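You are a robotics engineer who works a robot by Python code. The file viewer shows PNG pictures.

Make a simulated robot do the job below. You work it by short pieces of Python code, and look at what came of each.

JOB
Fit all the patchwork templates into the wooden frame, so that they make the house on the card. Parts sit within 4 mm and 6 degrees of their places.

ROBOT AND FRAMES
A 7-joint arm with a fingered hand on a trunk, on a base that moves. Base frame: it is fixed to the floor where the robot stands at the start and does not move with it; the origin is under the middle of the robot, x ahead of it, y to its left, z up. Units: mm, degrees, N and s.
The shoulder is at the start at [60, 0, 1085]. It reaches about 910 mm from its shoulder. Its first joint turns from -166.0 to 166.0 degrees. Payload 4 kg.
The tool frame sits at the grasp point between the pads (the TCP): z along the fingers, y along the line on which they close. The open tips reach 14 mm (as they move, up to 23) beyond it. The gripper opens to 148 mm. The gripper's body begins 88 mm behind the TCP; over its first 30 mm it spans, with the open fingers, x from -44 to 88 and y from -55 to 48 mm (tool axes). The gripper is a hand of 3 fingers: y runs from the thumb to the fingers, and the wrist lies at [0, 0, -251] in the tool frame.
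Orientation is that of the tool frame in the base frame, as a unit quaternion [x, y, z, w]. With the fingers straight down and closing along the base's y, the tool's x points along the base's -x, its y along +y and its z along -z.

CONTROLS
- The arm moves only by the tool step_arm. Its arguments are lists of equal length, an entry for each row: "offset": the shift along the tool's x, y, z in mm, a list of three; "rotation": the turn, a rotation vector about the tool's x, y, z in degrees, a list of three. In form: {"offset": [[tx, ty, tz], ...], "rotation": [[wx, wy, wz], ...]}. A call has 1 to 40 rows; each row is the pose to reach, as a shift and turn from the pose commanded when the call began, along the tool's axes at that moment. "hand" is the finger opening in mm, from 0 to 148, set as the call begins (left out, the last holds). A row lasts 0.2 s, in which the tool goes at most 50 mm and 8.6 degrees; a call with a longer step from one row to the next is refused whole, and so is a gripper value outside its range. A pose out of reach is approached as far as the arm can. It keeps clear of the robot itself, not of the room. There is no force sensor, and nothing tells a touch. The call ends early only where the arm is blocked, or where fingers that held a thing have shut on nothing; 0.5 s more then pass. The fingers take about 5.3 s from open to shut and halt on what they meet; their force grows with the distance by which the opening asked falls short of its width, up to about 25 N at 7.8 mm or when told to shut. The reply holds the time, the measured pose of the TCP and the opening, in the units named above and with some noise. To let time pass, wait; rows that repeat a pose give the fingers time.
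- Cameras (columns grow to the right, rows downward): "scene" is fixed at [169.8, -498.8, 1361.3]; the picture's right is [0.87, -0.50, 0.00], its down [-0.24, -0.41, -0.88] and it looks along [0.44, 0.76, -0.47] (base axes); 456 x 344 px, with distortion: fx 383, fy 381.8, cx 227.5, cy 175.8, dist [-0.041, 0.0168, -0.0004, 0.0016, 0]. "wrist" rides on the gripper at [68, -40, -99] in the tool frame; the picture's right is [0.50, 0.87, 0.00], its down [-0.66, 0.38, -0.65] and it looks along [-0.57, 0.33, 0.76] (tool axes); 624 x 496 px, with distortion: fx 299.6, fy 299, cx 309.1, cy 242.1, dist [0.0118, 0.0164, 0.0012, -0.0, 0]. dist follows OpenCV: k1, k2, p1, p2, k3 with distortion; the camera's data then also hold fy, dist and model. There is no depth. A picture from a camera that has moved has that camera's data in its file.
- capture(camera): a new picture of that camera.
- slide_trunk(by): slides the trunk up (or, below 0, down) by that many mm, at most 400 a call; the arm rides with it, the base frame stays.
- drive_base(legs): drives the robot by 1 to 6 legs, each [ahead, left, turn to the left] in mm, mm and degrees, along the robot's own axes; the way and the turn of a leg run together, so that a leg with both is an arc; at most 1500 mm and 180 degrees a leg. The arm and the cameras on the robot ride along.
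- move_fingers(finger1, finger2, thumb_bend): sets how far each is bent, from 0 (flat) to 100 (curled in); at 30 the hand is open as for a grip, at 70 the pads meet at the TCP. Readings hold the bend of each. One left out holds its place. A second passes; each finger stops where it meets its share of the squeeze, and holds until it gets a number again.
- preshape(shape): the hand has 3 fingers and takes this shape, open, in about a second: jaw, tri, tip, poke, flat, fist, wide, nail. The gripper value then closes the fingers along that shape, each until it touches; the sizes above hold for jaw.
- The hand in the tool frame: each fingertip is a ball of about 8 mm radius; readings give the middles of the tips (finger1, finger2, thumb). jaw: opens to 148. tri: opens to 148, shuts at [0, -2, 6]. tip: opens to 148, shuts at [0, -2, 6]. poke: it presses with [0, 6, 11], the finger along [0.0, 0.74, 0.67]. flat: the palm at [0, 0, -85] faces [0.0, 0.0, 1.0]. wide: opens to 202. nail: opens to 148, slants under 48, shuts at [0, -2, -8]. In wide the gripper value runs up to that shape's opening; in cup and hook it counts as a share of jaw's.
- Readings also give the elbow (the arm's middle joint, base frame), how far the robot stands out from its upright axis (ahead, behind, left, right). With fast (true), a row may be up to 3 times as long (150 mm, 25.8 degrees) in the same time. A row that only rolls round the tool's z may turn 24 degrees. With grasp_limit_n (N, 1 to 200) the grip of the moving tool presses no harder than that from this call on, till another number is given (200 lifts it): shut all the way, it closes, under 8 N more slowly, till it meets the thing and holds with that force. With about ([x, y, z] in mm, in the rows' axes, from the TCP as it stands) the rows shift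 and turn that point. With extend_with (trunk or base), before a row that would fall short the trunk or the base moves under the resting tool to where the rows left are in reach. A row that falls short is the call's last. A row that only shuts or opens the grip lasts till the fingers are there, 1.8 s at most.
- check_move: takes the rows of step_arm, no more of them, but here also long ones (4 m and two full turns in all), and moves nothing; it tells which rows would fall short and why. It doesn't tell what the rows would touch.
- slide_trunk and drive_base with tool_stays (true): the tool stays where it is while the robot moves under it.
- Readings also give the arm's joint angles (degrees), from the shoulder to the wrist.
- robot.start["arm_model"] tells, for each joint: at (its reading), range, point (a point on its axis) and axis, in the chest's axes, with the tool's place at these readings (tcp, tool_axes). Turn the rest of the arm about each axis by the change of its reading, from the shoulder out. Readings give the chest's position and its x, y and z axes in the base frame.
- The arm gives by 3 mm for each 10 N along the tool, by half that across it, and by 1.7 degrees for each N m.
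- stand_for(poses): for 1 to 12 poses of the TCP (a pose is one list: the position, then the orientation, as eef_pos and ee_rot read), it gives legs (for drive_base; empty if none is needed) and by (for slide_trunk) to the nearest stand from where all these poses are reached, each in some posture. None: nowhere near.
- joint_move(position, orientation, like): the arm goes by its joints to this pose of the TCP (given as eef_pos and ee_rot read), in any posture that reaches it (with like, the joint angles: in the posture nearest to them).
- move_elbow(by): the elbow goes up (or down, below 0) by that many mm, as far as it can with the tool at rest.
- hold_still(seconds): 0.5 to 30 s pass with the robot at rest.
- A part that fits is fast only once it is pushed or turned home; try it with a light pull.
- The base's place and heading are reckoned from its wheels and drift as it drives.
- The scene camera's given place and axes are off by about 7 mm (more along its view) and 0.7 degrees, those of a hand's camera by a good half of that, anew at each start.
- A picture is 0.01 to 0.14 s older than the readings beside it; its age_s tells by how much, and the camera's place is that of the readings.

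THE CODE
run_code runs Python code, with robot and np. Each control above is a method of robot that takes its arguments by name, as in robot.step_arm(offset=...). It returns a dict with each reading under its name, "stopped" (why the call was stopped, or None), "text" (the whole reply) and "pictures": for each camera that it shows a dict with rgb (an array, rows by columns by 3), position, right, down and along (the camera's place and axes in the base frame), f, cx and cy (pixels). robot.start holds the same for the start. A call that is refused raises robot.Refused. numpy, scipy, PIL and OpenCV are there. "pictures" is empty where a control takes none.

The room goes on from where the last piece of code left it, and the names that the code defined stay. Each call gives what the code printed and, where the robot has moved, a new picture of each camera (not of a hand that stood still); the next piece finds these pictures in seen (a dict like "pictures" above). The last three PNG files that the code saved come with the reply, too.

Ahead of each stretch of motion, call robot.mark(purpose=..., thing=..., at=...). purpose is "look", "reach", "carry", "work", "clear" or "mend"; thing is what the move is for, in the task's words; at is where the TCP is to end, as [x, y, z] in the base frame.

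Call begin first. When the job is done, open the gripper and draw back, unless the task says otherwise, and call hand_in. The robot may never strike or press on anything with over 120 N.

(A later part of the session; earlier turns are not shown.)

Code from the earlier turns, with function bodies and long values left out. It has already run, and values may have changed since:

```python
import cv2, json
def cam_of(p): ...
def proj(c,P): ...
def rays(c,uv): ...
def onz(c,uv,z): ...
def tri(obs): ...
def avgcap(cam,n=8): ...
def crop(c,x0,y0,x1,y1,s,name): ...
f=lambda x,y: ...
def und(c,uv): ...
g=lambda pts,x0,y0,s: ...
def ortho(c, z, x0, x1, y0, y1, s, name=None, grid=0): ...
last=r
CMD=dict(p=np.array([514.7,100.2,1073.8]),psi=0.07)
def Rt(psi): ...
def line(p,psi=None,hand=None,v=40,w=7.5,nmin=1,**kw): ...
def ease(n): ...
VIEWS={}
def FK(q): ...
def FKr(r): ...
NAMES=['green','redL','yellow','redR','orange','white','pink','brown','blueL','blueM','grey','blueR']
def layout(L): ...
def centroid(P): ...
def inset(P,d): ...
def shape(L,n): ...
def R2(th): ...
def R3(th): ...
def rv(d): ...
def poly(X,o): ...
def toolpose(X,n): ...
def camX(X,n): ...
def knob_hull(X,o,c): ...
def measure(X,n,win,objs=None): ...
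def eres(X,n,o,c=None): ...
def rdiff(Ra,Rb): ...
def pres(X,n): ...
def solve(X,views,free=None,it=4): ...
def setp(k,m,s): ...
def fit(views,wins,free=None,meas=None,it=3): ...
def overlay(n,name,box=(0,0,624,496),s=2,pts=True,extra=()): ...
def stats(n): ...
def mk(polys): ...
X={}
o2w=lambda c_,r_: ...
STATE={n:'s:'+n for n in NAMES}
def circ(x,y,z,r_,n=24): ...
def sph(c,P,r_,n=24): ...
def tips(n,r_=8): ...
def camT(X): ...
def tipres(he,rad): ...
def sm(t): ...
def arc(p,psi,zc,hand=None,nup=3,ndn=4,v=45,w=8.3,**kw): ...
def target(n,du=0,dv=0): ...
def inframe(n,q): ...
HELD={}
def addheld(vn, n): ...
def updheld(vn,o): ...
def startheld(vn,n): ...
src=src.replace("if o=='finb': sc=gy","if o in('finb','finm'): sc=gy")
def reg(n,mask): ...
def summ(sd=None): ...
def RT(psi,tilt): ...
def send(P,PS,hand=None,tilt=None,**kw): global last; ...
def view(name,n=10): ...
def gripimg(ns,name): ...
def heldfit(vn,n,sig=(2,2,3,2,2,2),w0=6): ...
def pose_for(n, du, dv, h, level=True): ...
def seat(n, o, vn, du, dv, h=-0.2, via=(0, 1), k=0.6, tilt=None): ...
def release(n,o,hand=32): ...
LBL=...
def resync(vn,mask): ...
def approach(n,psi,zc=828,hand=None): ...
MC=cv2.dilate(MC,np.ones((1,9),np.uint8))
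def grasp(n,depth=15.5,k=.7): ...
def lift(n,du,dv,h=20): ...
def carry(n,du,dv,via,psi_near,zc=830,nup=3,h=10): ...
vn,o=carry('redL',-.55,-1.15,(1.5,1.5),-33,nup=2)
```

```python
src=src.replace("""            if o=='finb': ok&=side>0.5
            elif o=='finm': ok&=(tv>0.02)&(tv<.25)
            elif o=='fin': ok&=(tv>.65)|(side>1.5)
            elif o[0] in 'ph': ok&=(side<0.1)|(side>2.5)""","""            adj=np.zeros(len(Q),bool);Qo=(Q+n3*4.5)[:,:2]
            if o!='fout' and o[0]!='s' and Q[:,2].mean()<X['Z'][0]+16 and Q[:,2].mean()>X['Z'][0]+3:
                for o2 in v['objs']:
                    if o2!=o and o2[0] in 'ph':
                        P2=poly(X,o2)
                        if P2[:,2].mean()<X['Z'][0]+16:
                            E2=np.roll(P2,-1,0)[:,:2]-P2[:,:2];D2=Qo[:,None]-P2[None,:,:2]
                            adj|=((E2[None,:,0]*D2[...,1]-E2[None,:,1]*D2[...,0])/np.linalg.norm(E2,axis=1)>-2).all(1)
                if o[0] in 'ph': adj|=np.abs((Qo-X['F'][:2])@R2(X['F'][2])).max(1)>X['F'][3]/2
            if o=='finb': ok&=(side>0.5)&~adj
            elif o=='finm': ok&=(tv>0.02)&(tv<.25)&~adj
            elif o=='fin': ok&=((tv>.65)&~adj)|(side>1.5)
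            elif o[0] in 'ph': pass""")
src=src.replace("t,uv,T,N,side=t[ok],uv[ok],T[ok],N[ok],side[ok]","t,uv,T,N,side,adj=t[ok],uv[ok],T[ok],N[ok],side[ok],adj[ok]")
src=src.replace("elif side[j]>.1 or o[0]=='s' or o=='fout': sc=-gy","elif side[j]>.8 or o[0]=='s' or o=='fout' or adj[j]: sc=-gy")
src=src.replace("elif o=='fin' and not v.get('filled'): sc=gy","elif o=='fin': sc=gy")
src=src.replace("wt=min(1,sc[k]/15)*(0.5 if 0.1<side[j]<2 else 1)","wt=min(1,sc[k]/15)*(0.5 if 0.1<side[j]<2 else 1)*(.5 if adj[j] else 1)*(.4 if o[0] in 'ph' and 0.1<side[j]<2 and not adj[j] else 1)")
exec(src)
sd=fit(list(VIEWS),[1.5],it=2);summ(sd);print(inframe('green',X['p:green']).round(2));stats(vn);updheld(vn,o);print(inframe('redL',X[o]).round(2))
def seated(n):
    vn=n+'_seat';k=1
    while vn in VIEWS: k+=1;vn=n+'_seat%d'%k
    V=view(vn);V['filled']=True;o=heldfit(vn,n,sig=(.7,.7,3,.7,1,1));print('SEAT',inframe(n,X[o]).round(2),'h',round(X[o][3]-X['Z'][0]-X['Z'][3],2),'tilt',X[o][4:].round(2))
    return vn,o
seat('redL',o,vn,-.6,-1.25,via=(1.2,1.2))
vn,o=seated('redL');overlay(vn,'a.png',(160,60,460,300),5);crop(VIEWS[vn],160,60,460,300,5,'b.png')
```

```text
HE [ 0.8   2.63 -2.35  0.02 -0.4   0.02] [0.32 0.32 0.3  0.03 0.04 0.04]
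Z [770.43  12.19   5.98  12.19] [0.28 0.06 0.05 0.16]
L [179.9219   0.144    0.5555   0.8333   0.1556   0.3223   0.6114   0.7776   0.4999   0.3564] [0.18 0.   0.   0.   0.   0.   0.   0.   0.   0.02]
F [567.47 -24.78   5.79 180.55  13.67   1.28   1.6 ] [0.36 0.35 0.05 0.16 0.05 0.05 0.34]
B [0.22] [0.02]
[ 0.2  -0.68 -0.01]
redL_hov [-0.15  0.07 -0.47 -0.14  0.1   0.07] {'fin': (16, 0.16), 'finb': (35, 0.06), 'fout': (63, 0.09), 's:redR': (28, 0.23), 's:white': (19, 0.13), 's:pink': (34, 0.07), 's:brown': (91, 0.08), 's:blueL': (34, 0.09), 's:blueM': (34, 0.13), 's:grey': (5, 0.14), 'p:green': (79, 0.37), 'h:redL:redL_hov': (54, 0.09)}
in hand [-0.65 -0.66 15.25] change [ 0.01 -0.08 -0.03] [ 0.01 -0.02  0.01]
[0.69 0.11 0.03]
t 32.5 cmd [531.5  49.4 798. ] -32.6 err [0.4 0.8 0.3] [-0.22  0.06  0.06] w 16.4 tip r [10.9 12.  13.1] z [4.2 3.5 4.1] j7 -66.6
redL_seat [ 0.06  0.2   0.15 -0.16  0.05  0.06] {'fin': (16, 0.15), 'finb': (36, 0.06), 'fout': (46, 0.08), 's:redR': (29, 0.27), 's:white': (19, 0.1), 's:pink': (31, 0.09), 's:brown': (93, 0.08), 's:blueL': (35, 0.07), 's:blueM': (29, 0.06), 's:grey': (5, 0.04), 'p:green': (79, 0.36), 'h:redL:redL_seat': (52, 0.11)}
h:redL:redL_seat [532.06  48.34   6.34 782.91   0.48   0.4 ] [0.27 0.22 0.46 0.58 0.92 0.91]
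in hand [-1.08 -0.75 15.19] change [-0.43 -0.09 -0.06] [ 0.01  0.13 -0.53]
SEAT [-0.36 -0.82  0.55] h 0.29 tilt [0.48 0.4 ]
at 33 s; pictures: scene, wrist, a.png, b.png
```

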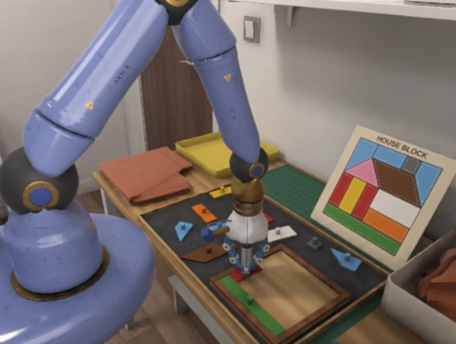

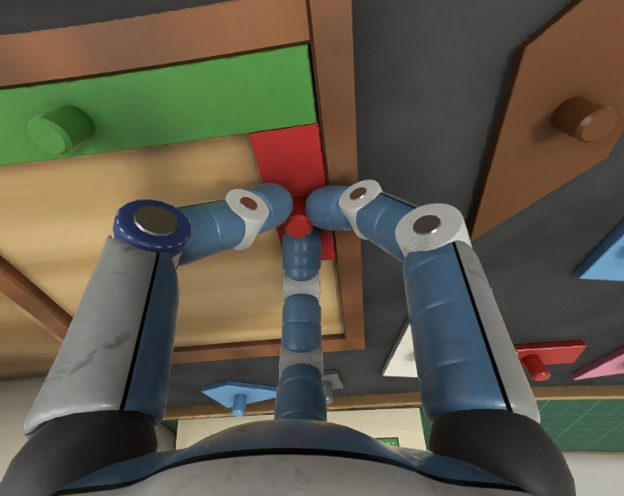

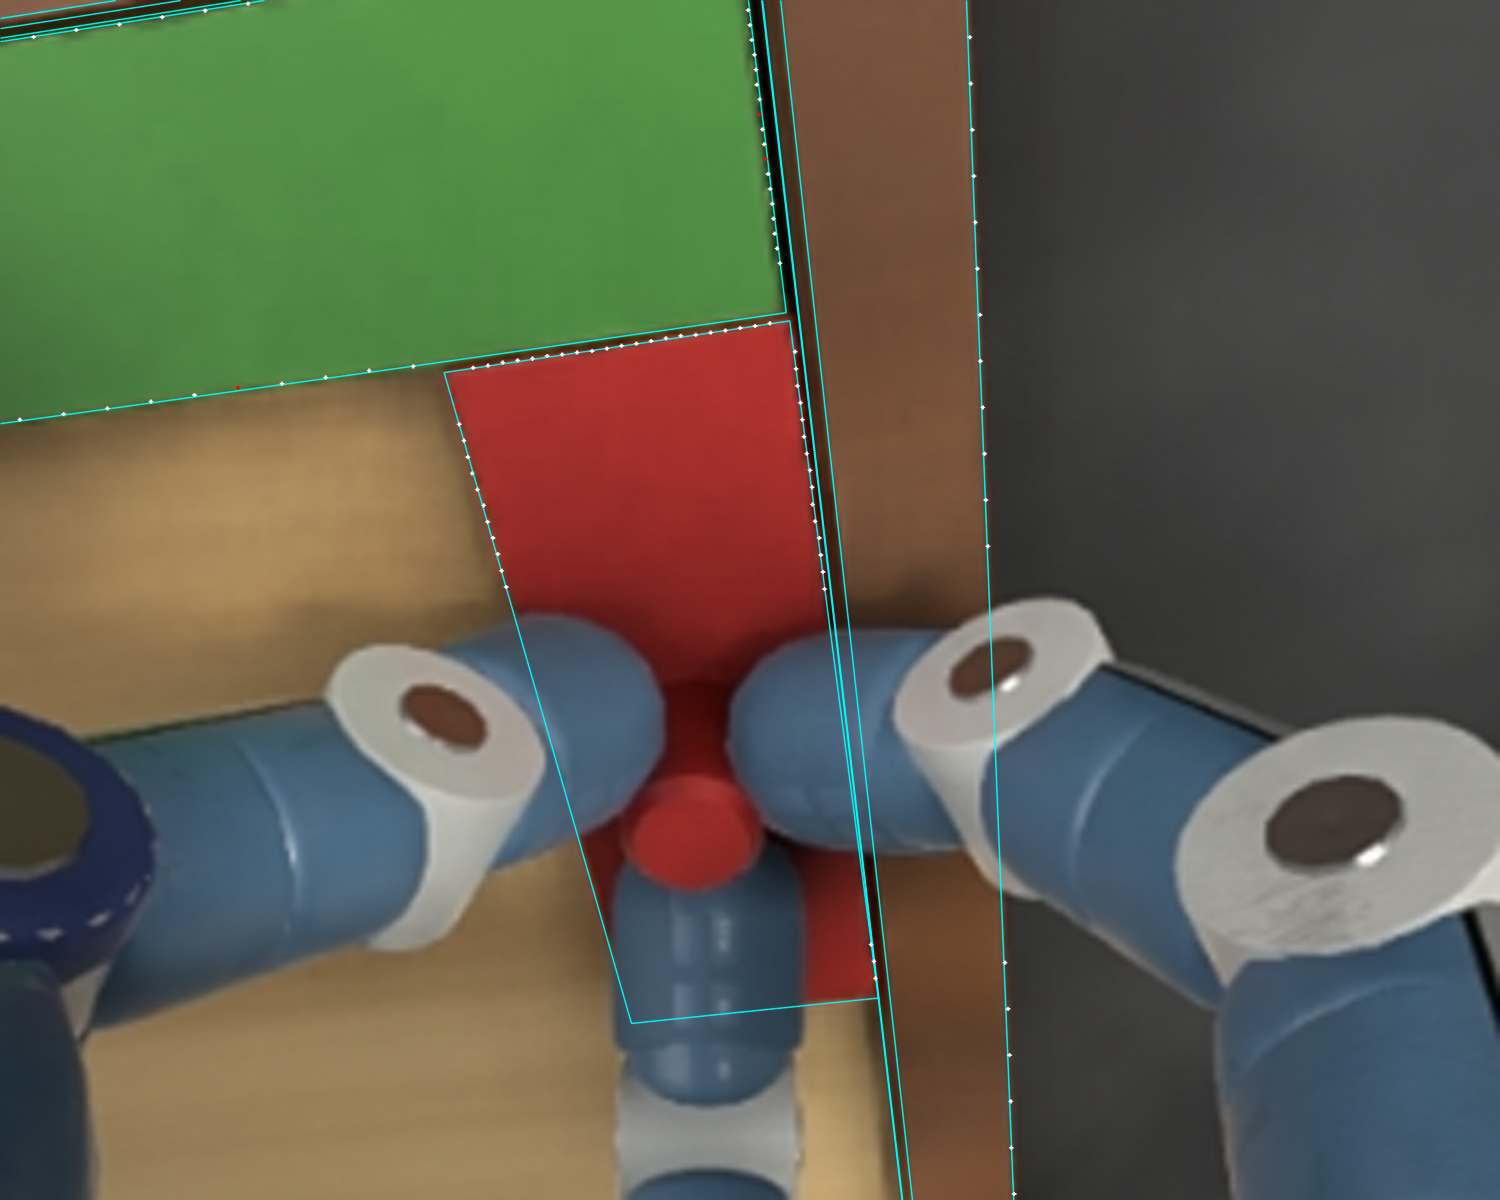

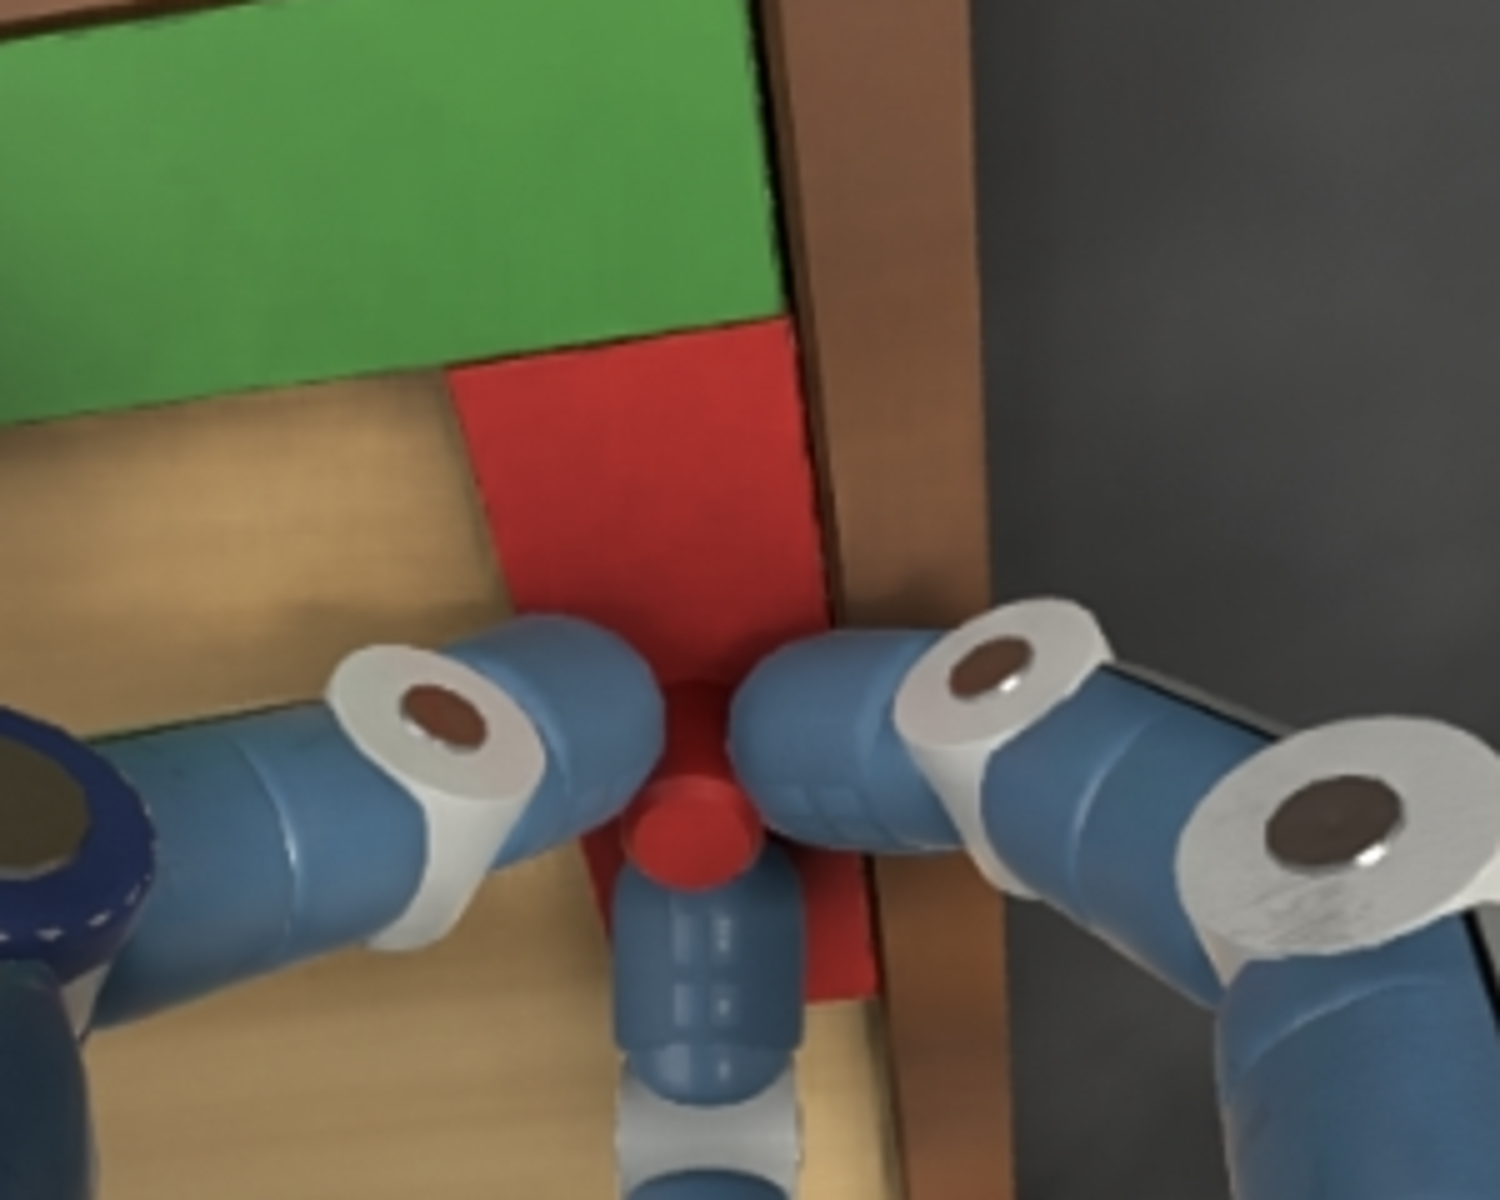

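```python
release('redL',o)
vn=approach('yellow',0)
overlay(vn,'a.png',(0,0,624,420),2)
```

```text
t 34.0 cmd [531.5  49.4 798. ] -32.6 err [0.1 0.8 0.7] [-0.08  0.14  0.06] w 32.0 tip r [22.3 21.5 24.8] z [4.9 4.1 5.6] j7 -66.7
redL_rel [-0.22  0.19  0.6  -0.13  0.06  0.07] {'fin': (10, 0.23), 'finb': (31, 0.08), 'fout': (51, 0.09), 's:redR': (27, 0.25), 's:white': (29, 0.04), 's:pink': (31, 0.1), 's:brown': (77, 0.08), 's:blueL': (33, 0.06), 's:blueM': (30, 0.09), 's:grey': (5, 0.02), 'p:green': (90, 0.34), 'p:redL': (61, 0.17)}
released redL [-0.18 -0.67  0.62]
t 37.4 cmd [669.  395.6 808.4] 0.0 err [-0.1  1.3  0.5] [ 0.    0.11 -0.23] w 32.3 tip r [24.2 24.1 23.6] z [6.3 6.  6.2] j7 -55.5
yellow_pre [ 0.28 -0.08  0.48  0.05  0.14 -0.09] {'s:yellow': (75, 0.07), 's:redR': (4, 0.11), 's:pink': (84, 0.07)}
HE [ 0.89  2.7  -2.35  0.02 -0.39  0.02] 
Z [770.44  12.17   5.97  12.11] 
L [179.9247   0.1438   0.5554   0.8333   0.1556   0.3223   0.6114   0.7777   0.5      0.3574] 
F [567.38 -24.69   5.78 180.54  13.68   1.3    1.58] 
B [0.22] 
[668.94 395.64   0.53]
at 37 s; pictures: scene, wrist, a.png
```

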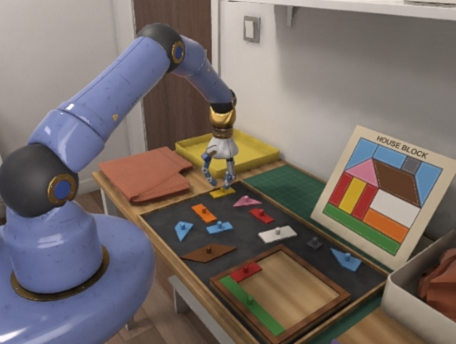

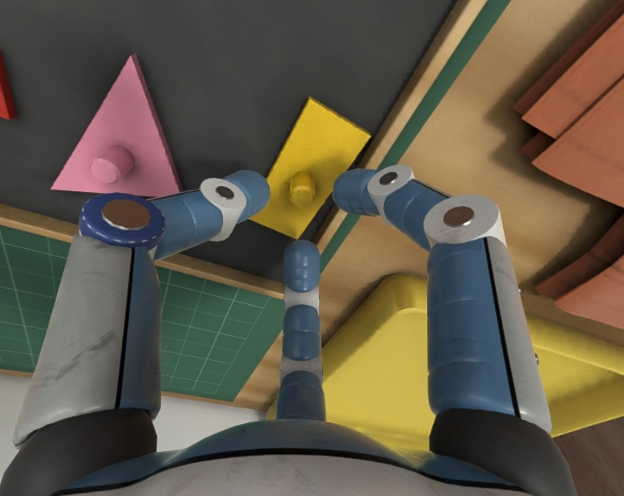

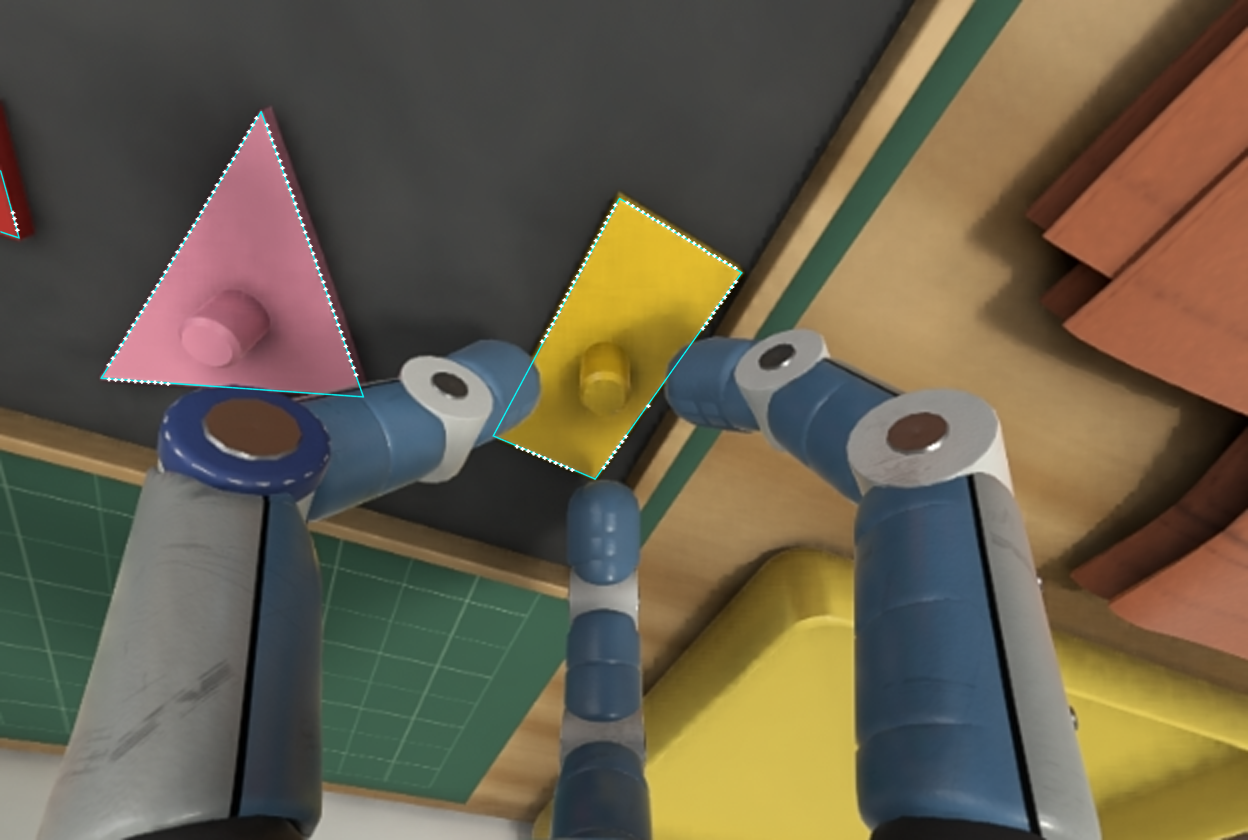

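```python
def arc(p,psi,zc,hand=None,nup=3,ndn=4,v=45,w=8.3,**kw):
    p=np.array(p,float);p0=CMD['p'].copy();s0=CMD['psi']
    d=np.linalg.norm((p-p0)[:2]);a=abs(psi-s0);n=3
    while True:
        s=ease(n);m=np.diff(np.r_[0,s]).max()
        if m*d<=v and m*a<=w: break
        n+=1
    s=np.r_[np.zeros(min(nup-1,3)),s,np.ones(max(ndn-1,0))];Nn=len(s);i=np.arange(1,Nn+1)
    z=p0[2]+(zc-p0[2])*sm(i/nup)+(p[2]-zc)*sm((i-(Nn-max(ndn,3)))/max(ndn,3))
    return send(np.c_[p0[:2]+s[:,None]*(p-p0)[:2],z],s0+s*(psi-s0),hand,**kw)
vn=grasp('yellow')
assert np.linalg.norm(HELD['t'][:2])<2.5 and 14<HELD['t'][2]<16.8
vn,o=carry('yellow',-.9,-1.1,(1.5,1.5),5,nup=5)
overlay(vn,'a.png',(60,40,560,320),3);gripimg(['yellow_grip',vn],'b.png')
```

```text
t 38.5 cmd [668.7 395.7 785.8] 0.0 err [ 1.3 -0.1  0.2] [ 0.23 -0.11 -0.11] w 32.4 tip r [24.2 24.2 23.6] z [6.3 4.8 6.2] j7 -55.4
t 39.5 cmd [668.7 395.7 785.8] 0.0 err [ 1.  -0.5  0.2] [ 0.11  0.   -0.11] w 17.9 tip r [12.3 11.9 12.8] z [3.2 3.  4.4] j7 -55.4
[69.0, 70.0, 66.0]
yellow_grip [ 0.57 -0.87 -0.11  0.18  0.03 -0.09] {'s:pink': (87, 0.08), 'h:yellow:yellow_grip': (43, 0.04)}
[669.1  394.73   1.06 770.66   0.02  -0.24] [668.94 395.64   0.53]
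in hand [ 0.2  -0.14 15.03] change [ 0.28 -0.57 -1.1 ] [-0.09 -0.05 -0.5 ]
t 43.9 cmd [536.6  16.9 807.6] 4.6 err [0.3 0.1 0.3] [-0.    0.11 -0.16] w 15.9 tip r [12.2 11.1 12.8] z [4.2 4.  4.4] j7 -98.2
yellow_hov [ 0.18 -0.34 -0.18 -0.11  0.13 -0.21] {'fin': (18, 0.13), 'finb': (23, 0.06), 'fout': (72, 0.06), 's:redR': (28, 0.14), 's:orange': (33, 0.06), 's:white': (23, 0.07), 's:pink': (11, 0.08), 's:brown': (69, 0.08), 's:blueM': (16, 0.07), 's:grey': (15, 0.11), 's:blueR': (18, 0.09), 'p:green': (76, 0.37), 'p:redL': (30, 0.21), 'h:yellow:yellow_hov': (34, 0.03)}
h:yellow:yellow_hov [536.49  16.26   5.91 791.91  -0.33   0.8 ] [0.2  0.37 0.38 0.52 0.98 0.47]
in hand [ 0.24 -0.29 15.5 ] change [ 0.05 -0.15  0.47] [-0.    0.96 -0.34]
hover [1.13 0.46 0.13] h 9.35
at 44 s; pictures: scene, wrist, a.png, b.png
```

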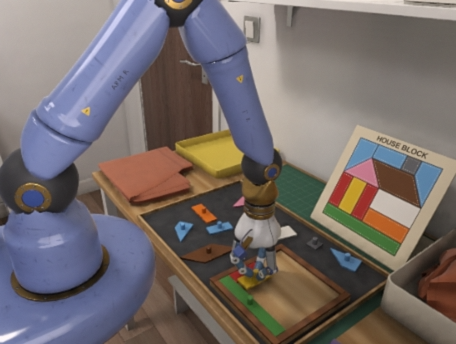

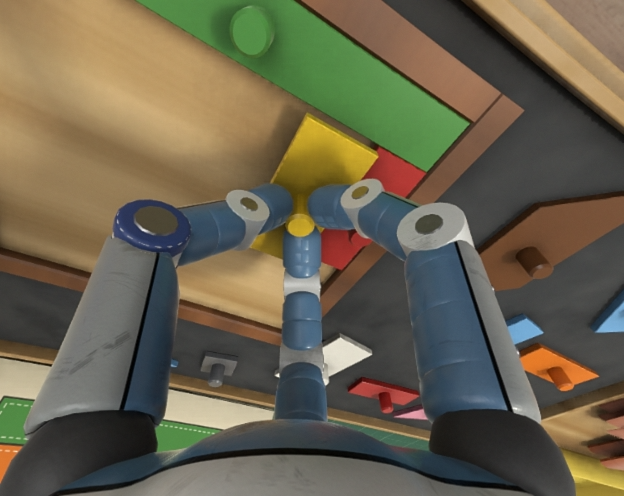

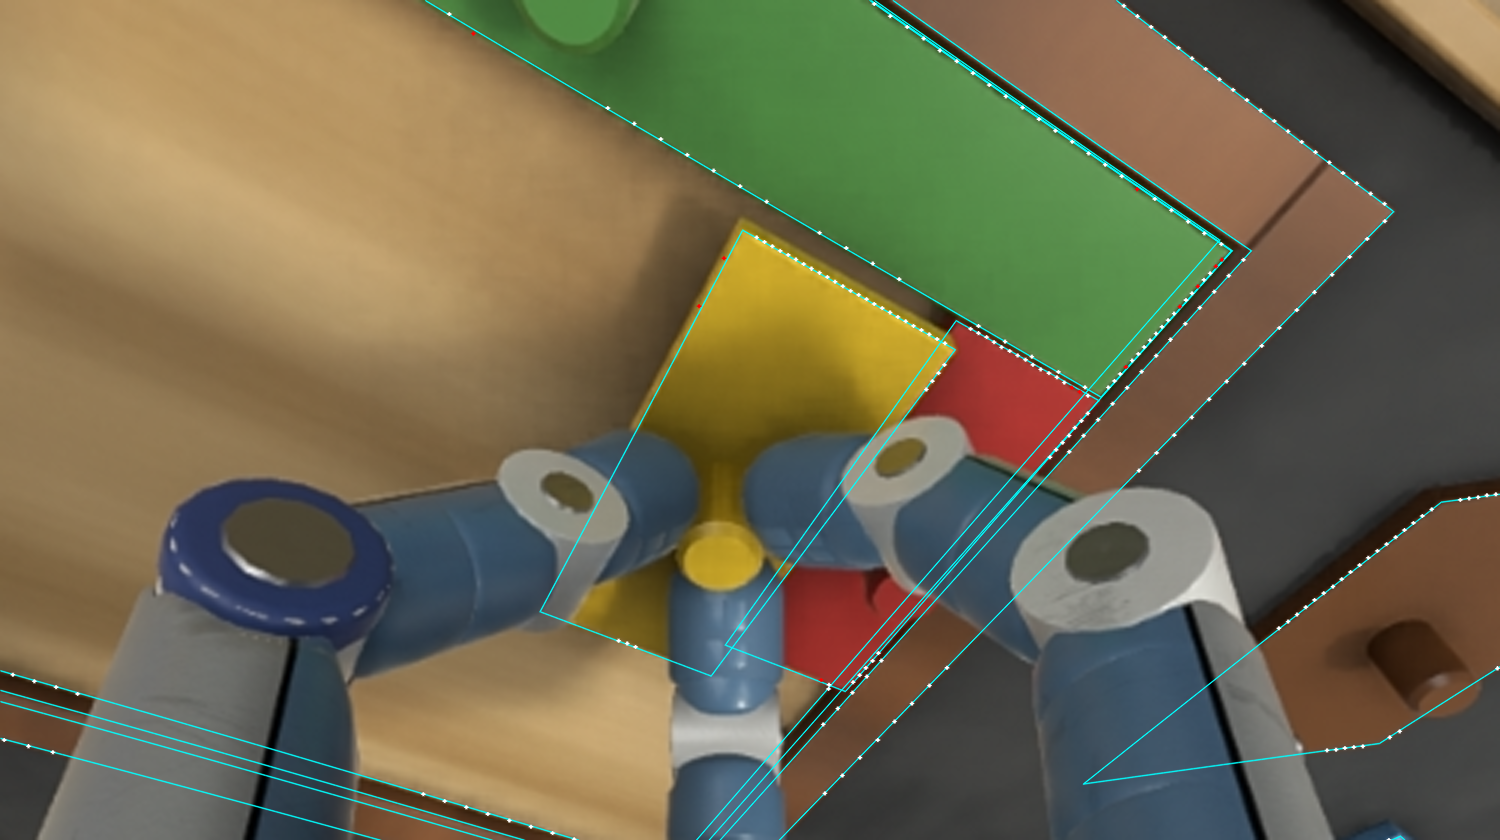

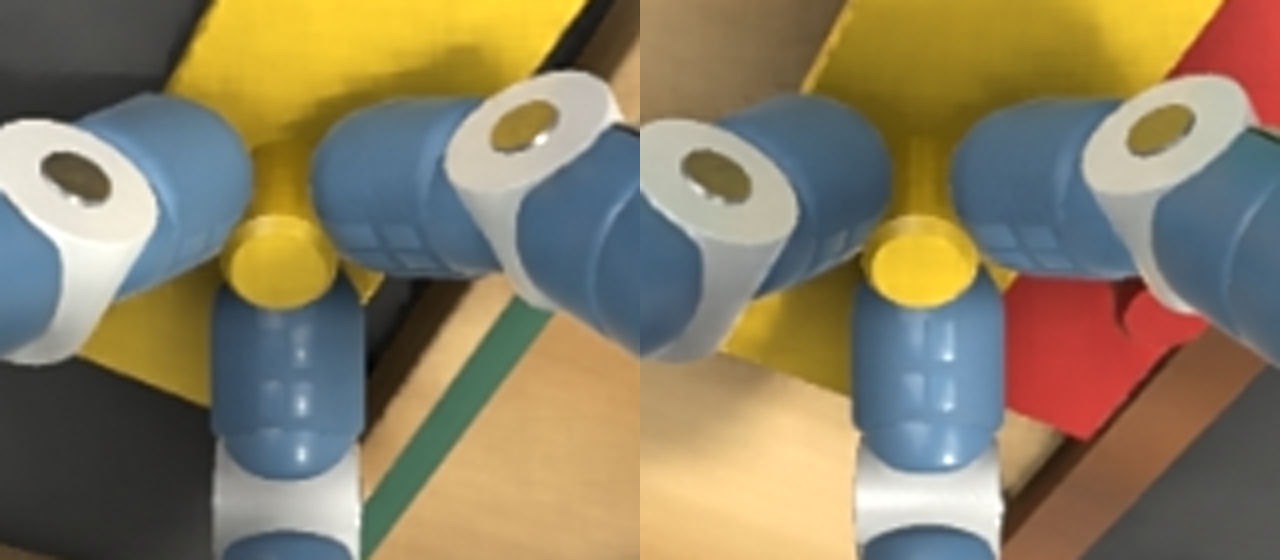

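```python
src=src.replace("wt,-np.tanh(gy[k]/25)])","wt,-np.tanh(gy[k]/25)*(-.6 if adj[j] and o[0] in 'ph' else 1)])");exec(src)
sd=fit(list(VIEWS),[1.5],it=2);summ();updheld(vn,o)
def report():
    for n in NAMES:
        if STATE.get(n)=='p:'+n: print(' ',n,inframe(n,X['p:'+n]).round(2))
report()
seat('yellow',o,vn,-1.6,-1.6,via=(1.6,1.5))
vn,o=seated('yellow');crop(VIEWS[vn],160,60,480,320,5,'b.png')
```

```text
HE [ 0.88  2.76 -2.33  0.01 -0.39  0.  ] 
Z [770.47  12.17   5.97  12.07] 
L [179.9338   0.1439   0.5554   0.8333   0.1557   0.3224   0.6114   0.7777   0.5      0.3561] 
F [567.37 -24.66   5.77 180.49  13.67   1.3    1.38] 
B [0.22] 
in hand [ 0.24 -0.28 15.49] change [-0.    0.02 -0.01] [0.01 0.03 0.02]
  green [ 0.41 -0.7  -0.01]
  redL [-0.17 -0.66  0.64]
t 45.3 cmd [534.3  19.3 797.9] 4.4 err [ 1.5 -0.5  1.3] [-0.12  0.11  0.05] w 15.9 tip r [12.2 11.3 12.8] z [4.2 4.2 4.4] j7 -97.7
yellow_seat [ 1.22 -1.44  0.29 -0.14  0.09 -0.02] {'fin': (15, 0.13), 'finb': (21, 0.04), 'fout': (71, 0.08), 's:redR': (27, 0.12), 's:orange': (35, 0.09), 's:white': (24, 0.08), 's:pink': (12, 0.11), 's:brown': (65, 0.07), 's:blueM': (17, 0.1), 's:grey': (15, 0.15), 's:blueR': (11, 0.17), 'p:green': (72, 0.15), 'p:redL': (27, 0.16), 'h:yellow:yellow_seat': (43, 0.04)}
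h:yellow:yellow_seat [535.09  17.42   5.71 782.81  -0.23   0.61] [0.21 0.4  0.54 0.58 0.97 0.75]
in hand [ 0.43 -0.37 15.42] change [ 0.19 -0.09 -0.06] [-0.12 -0.18  0.15]
SEAT [-0.13 -0.83 -0.05] h 0.27 tilt [-0.23  0.61]
at 45 s; pictures: scene, wrist, b.png
```

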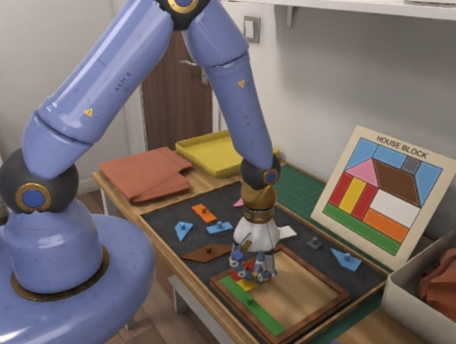

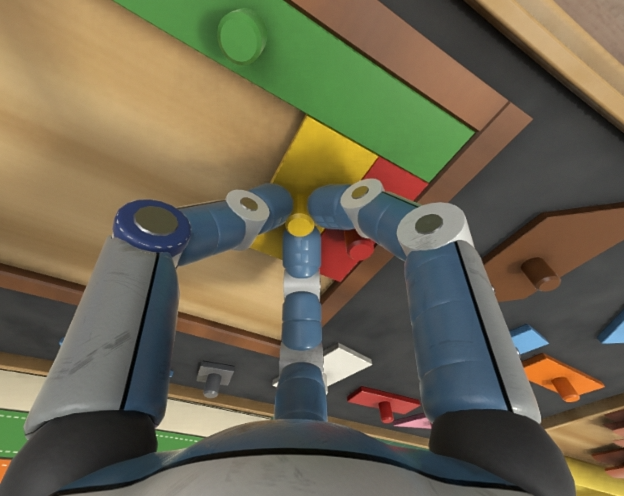

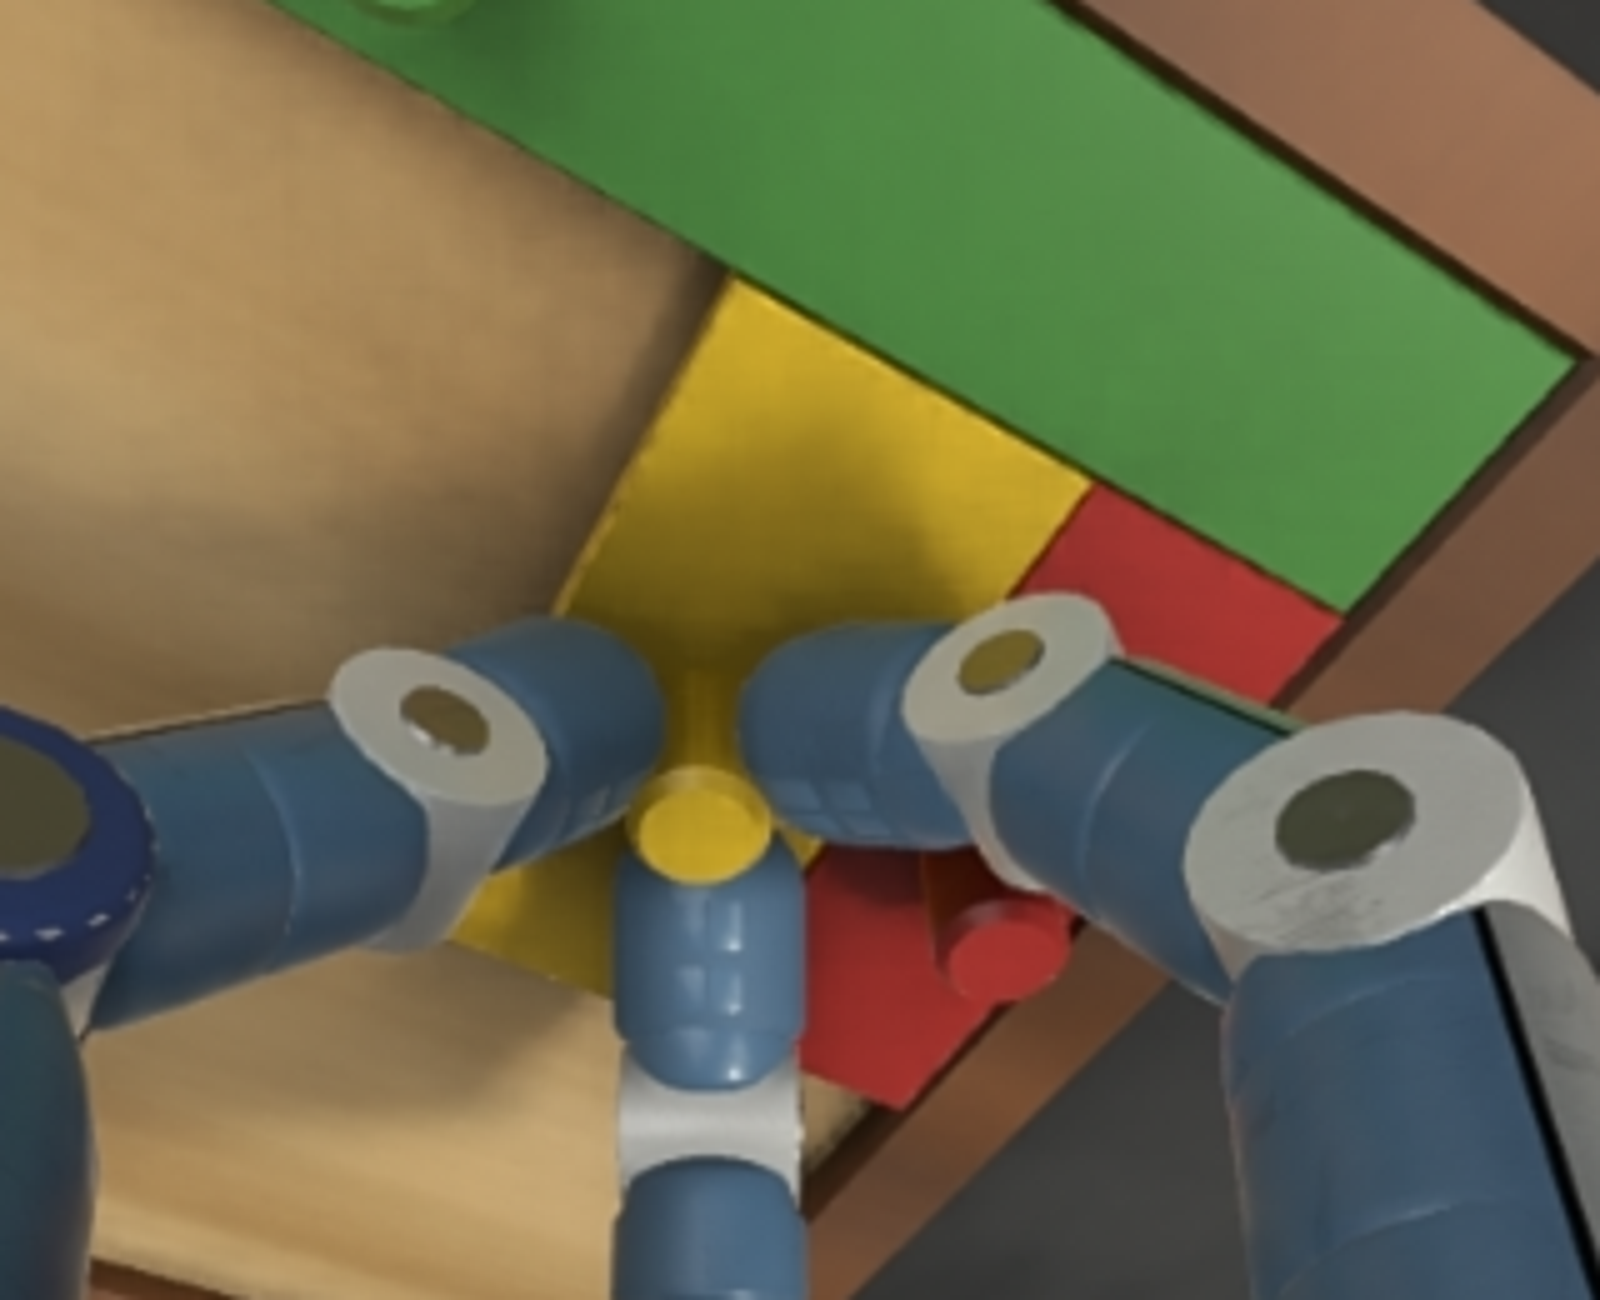

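```python
release('yellow',o)
overlay('yellow_rel','b.png',(160,60,480,320),4)
vn=approach('redR',-22)
overlay(vn,'a.png',(0,0,624,420),2)
```

```text
t 47.0 cmd [534.3  19.3 797.9] 4.4 err [ 0.3 -1.   1.2] [-0.12  0.11 -0.18] w 32.2 tip r [23.8 24.4 25.1] z [5.9 6.4 6.2] j7 -97.8
yellow_rel [ 0.96 -1.46  1.06 -0.1   0.09 -0.03] {'fin': (14, 0.16), 'finb': (22, 0.07), 'fout': (72, 0.05), 's:redR': (32, 0.06), 's:orange': (26, 0.08), 's:white': (23, 0.07), 's:pink': (14, 0.08), 's:brown': (51, 0.08), 's:blueM': (5, 0.09), 's:grey': (13, 0.08), 's:blueR': (12, 0.16), 'p:green': (75, 0.17), 'p:redL': (17, 0.36), 'p:yellow': (61, 0.13)}
released yellow [ 0.02 -1.01  0.02]
t 49.8 cmd [698.9 230.6 808.5] -22.0 err [-0.2  0.6 -1. ] [-0.2   0.16  0.1 ] w 32.6 tip r [23.8 24.4 25.1] z [5.4 6.4 6.2] j7 -53.7
redR_pre [-0.32 -0.05 -0.08 -0.21  0.05  0.12] {'s:redR': (43, 0.09), 's:white': (91, 0.07), 's:pink': (53, 0.12), 's:grey': (16, 0.09)}
HE [ 0.8   2.75 -2.31  0.01 -0.39  0.01] 
Z [770.45  12.19   5.97  12.02] 
L [179.9218   0.1438   0.5553   0.8333   0.1557   0.3221   0.6113   0.7777   0.5      0.3576] 
F [567.4  -24.66   5.78 180.48  13.67   1.3    1.39] 
B [0.22] 
[698.99 230.65 -81.88]
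at 50 s; pictures: scene, wrist, b.png, a.png
```

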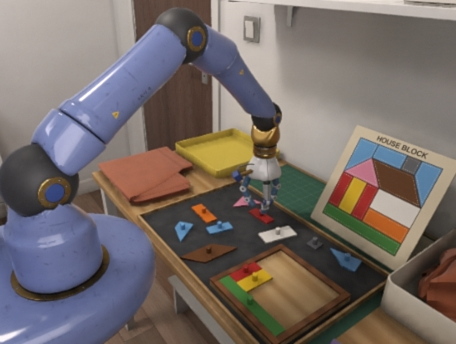

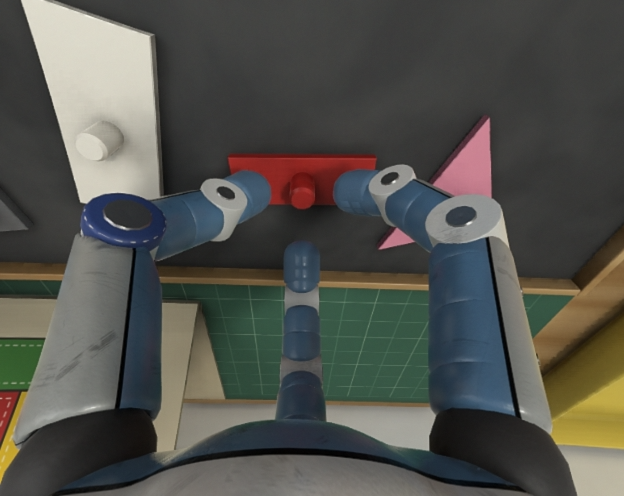

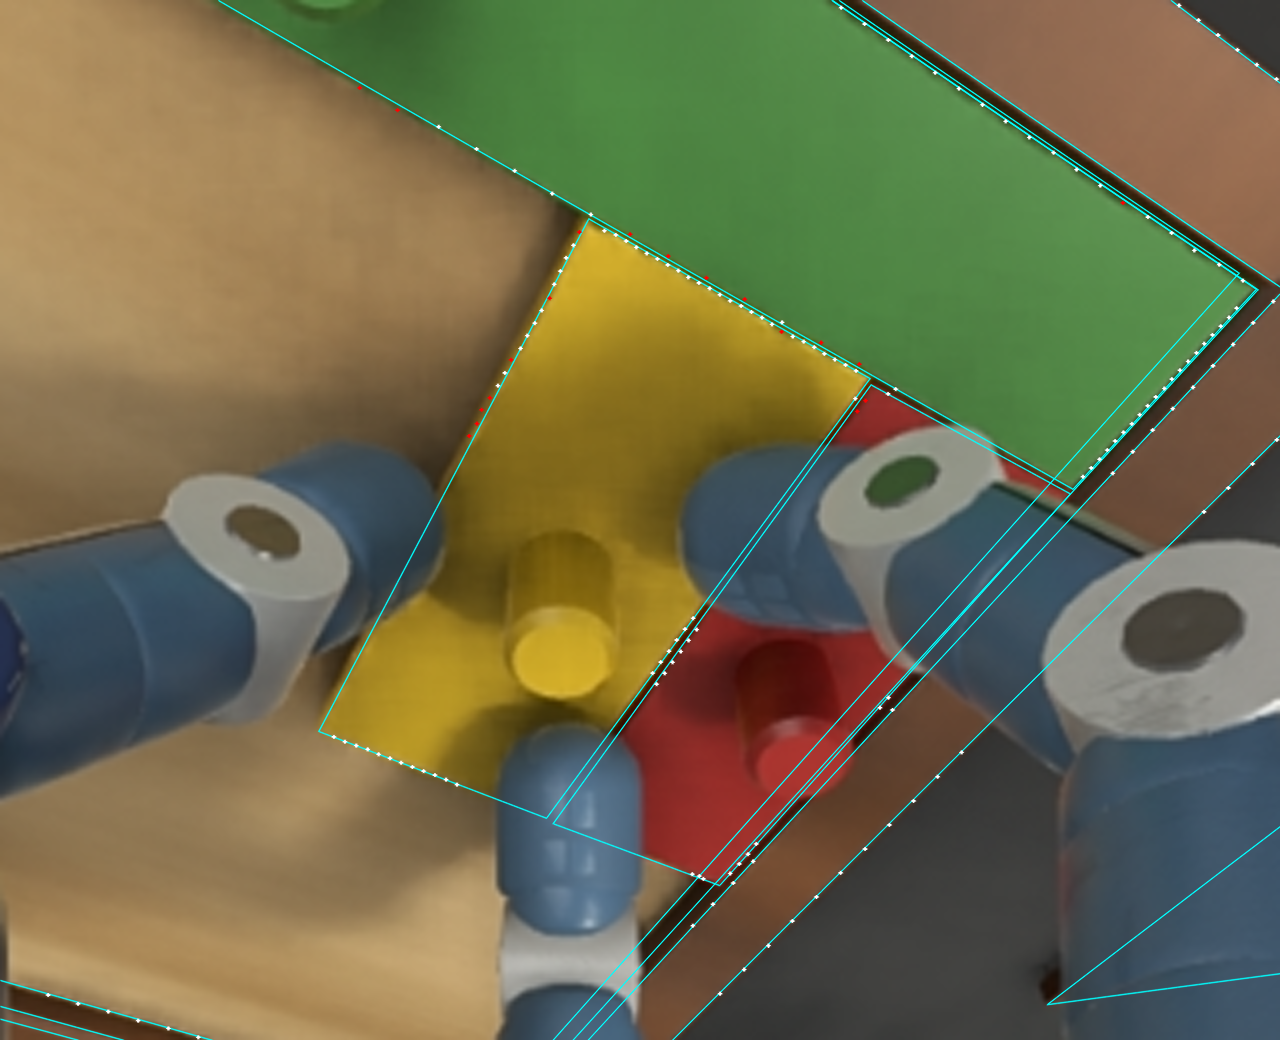

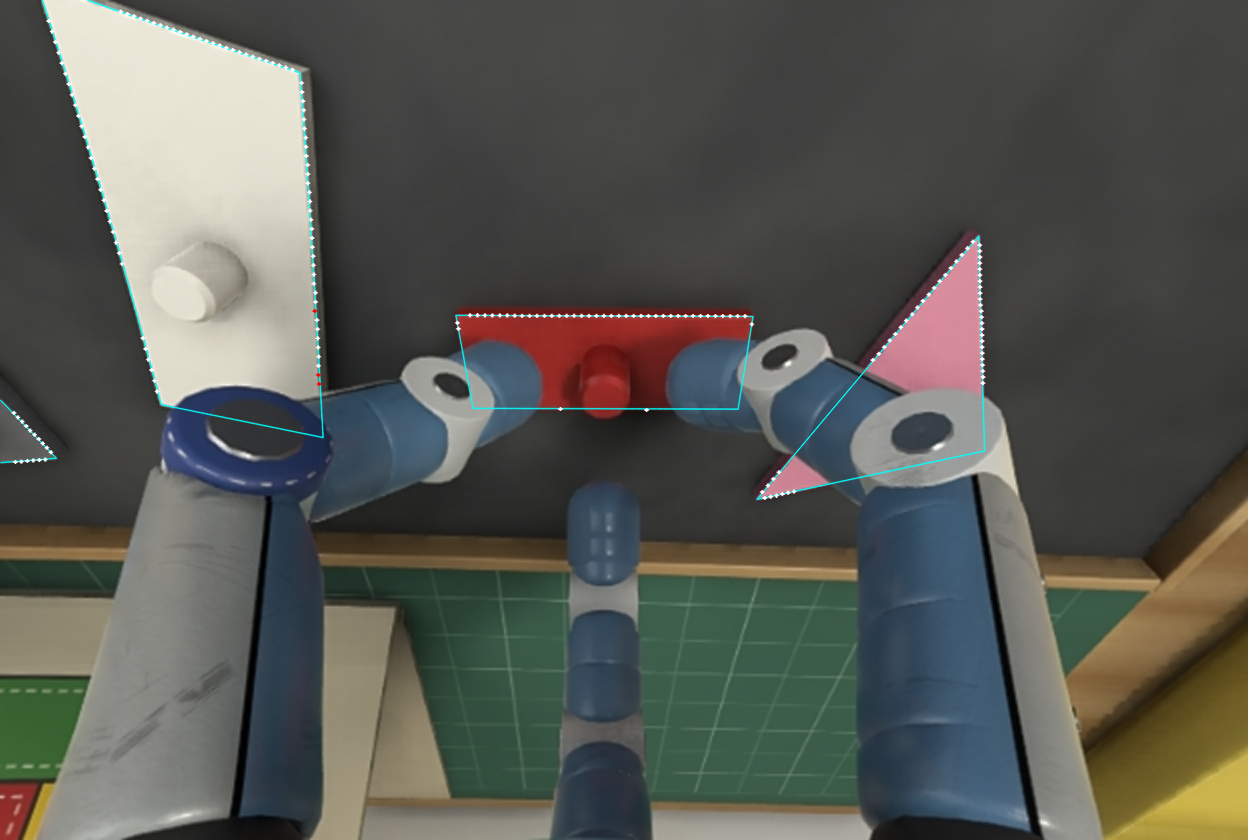

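```python
MCW=MC.copy()
MC=mk([[(0,470),(22,425),(110,236),(111,214),(120,202),(140,197),(170,200),(188,209),(225,200),(226,191),(240,187),(252,188),(270,182),(286,185),(300,194),(314,186),(345,181),(360,177),(379,178),(386,190),(412,203),(430,200),(457,204),(470,225),(550,420),(572,496),(0,496)]])
MC[(mk([[(184,270),(250,250),(268,224),(280,220),(276,415),(172,436),(178,380)]])+mk([[(324,236),(352,234),(402,268),(414,400),(422,434),(330,415)]]))>0]=0
def grasp(n,depth=15.5,k=.5,sym=0):
    q=X['s:'+n];e=X['v:'+n+'_pre']
    line(np.r_[q[:2],X['Z'][0]+depth]-e[:3]*[k,k,.3],CMD['psi'],nmin=4,v=12)
    r=send([CMD['p']],[CMD['psi']],hand=9,grasp_limit_n=8);print(r['bend'])
    vn=n+'_grip';V=view(vn);V['filled']=True;STATE.pop(n)
    reg(vn,cv2.dilate(MC,np.ones((1,9),np.uint8)));V['objs'].append('s:'+n);fit([vn],[6,3],free=['v:'+vn]);startheld(vn,n)
    o='h:%s:%s'%(n,vn);setp(o,[*q,X['Z'][0],0,0],[1.5,1.5,3,.5,.5,.5]);V['objs'][-1]=o
    sd=fit([vn],[4,2,1.5],free=['v:'+vn,o]);stats(vn);print(X[o].round(2),sd[o].round(2),q.round(2));updheld(vn,o)
    HELD['R']=HELD['R']@rv([0,0,sym])
    assert np.linalg.norm(HELD['t'][:2])<2.5 and 14<HELD['t'][2]<16.8
    return vn
vn=grasp('redR',sym=180)
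vn,o=carry('redR',-.5,-1.1,(1.8,1.5),-114,nup=5)
overlay(vn,'a.png',(60,40,560,320),3);gripimg(['redR_grip',vn],'b.png')
```

```text
t 51.1 cmd [699.1 230.7 786. ] -22.0 err [ 0.8 -0.8  0.9] [-0.22  0.04  0.1 ] w 32.8 tip r [24.9 24.4 25.1] z [4.8 6.4 6.2] j7 -53.8
t 52.2 cmd [699.1 230.7 786. ] -22.0 err [ 0.8 -0.4 -0.4] [-0.22  0.04  0.1 ] w 13.9 tip r [12.6 10.3 12.3] z [3.8 4.8 5.2] j7 -53.8
[68.0, 69.0, 66.0]
redR_grip [ 0.55 -0.92  0.31 -0.19  0.03  0.14] {'s:white': (86, 0.07), 's:pink': (62, 0.06), 'h:redR:redR_grip': (32, 0.1)}
[699.07 229.69 -80.79 770.49  -0.03  -0.  ] [0.31 0.2  0.32 0.49 0.5  0.5 ] [698.99 230.65 -81.88]
in hand [ 0.57 -0.25 15.81] change [-0.42 -0.87 -0.02] [ 0.03 -0.01 -1.1 ]
t 56.5 cmd [539.6 -15.3 808.3] -115.3 err [-0.7 -0.1 -1. ] [-0.38  0.17  0.13] w 13.0 tip r [12.5 10.5 12.3] z [4.2 4.3 5.2] j7 -15.6
redR_hov [ 0.7  -0.1  -0.93 -0.3   0.15  0.14] {'fin': (49, 0.09), 'finb': (42, 0.08), 'fout': (52, 0.06), 'p:green': (67, 0.24), 'p:redL': (85, 0.13), 'p:yellow': (107, 0.26), 'h:redR:redR_hov': (26, 0.24)}
h:redR:redR_hov [540.53 -14.95   7.55 791.59  -1.08  -0.07] [0.24 0.39 0.72 0.5  0.7  0.95]
in hand [ 0.63  0.03 15.76] change [ 0.06  0.28 -0.04] [-0.36 -0.65 -1.62]
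hover [1.64 1.31 1.77] h 9.11
at 57 s; pictures: scene, wrist, a.png, b.png
```

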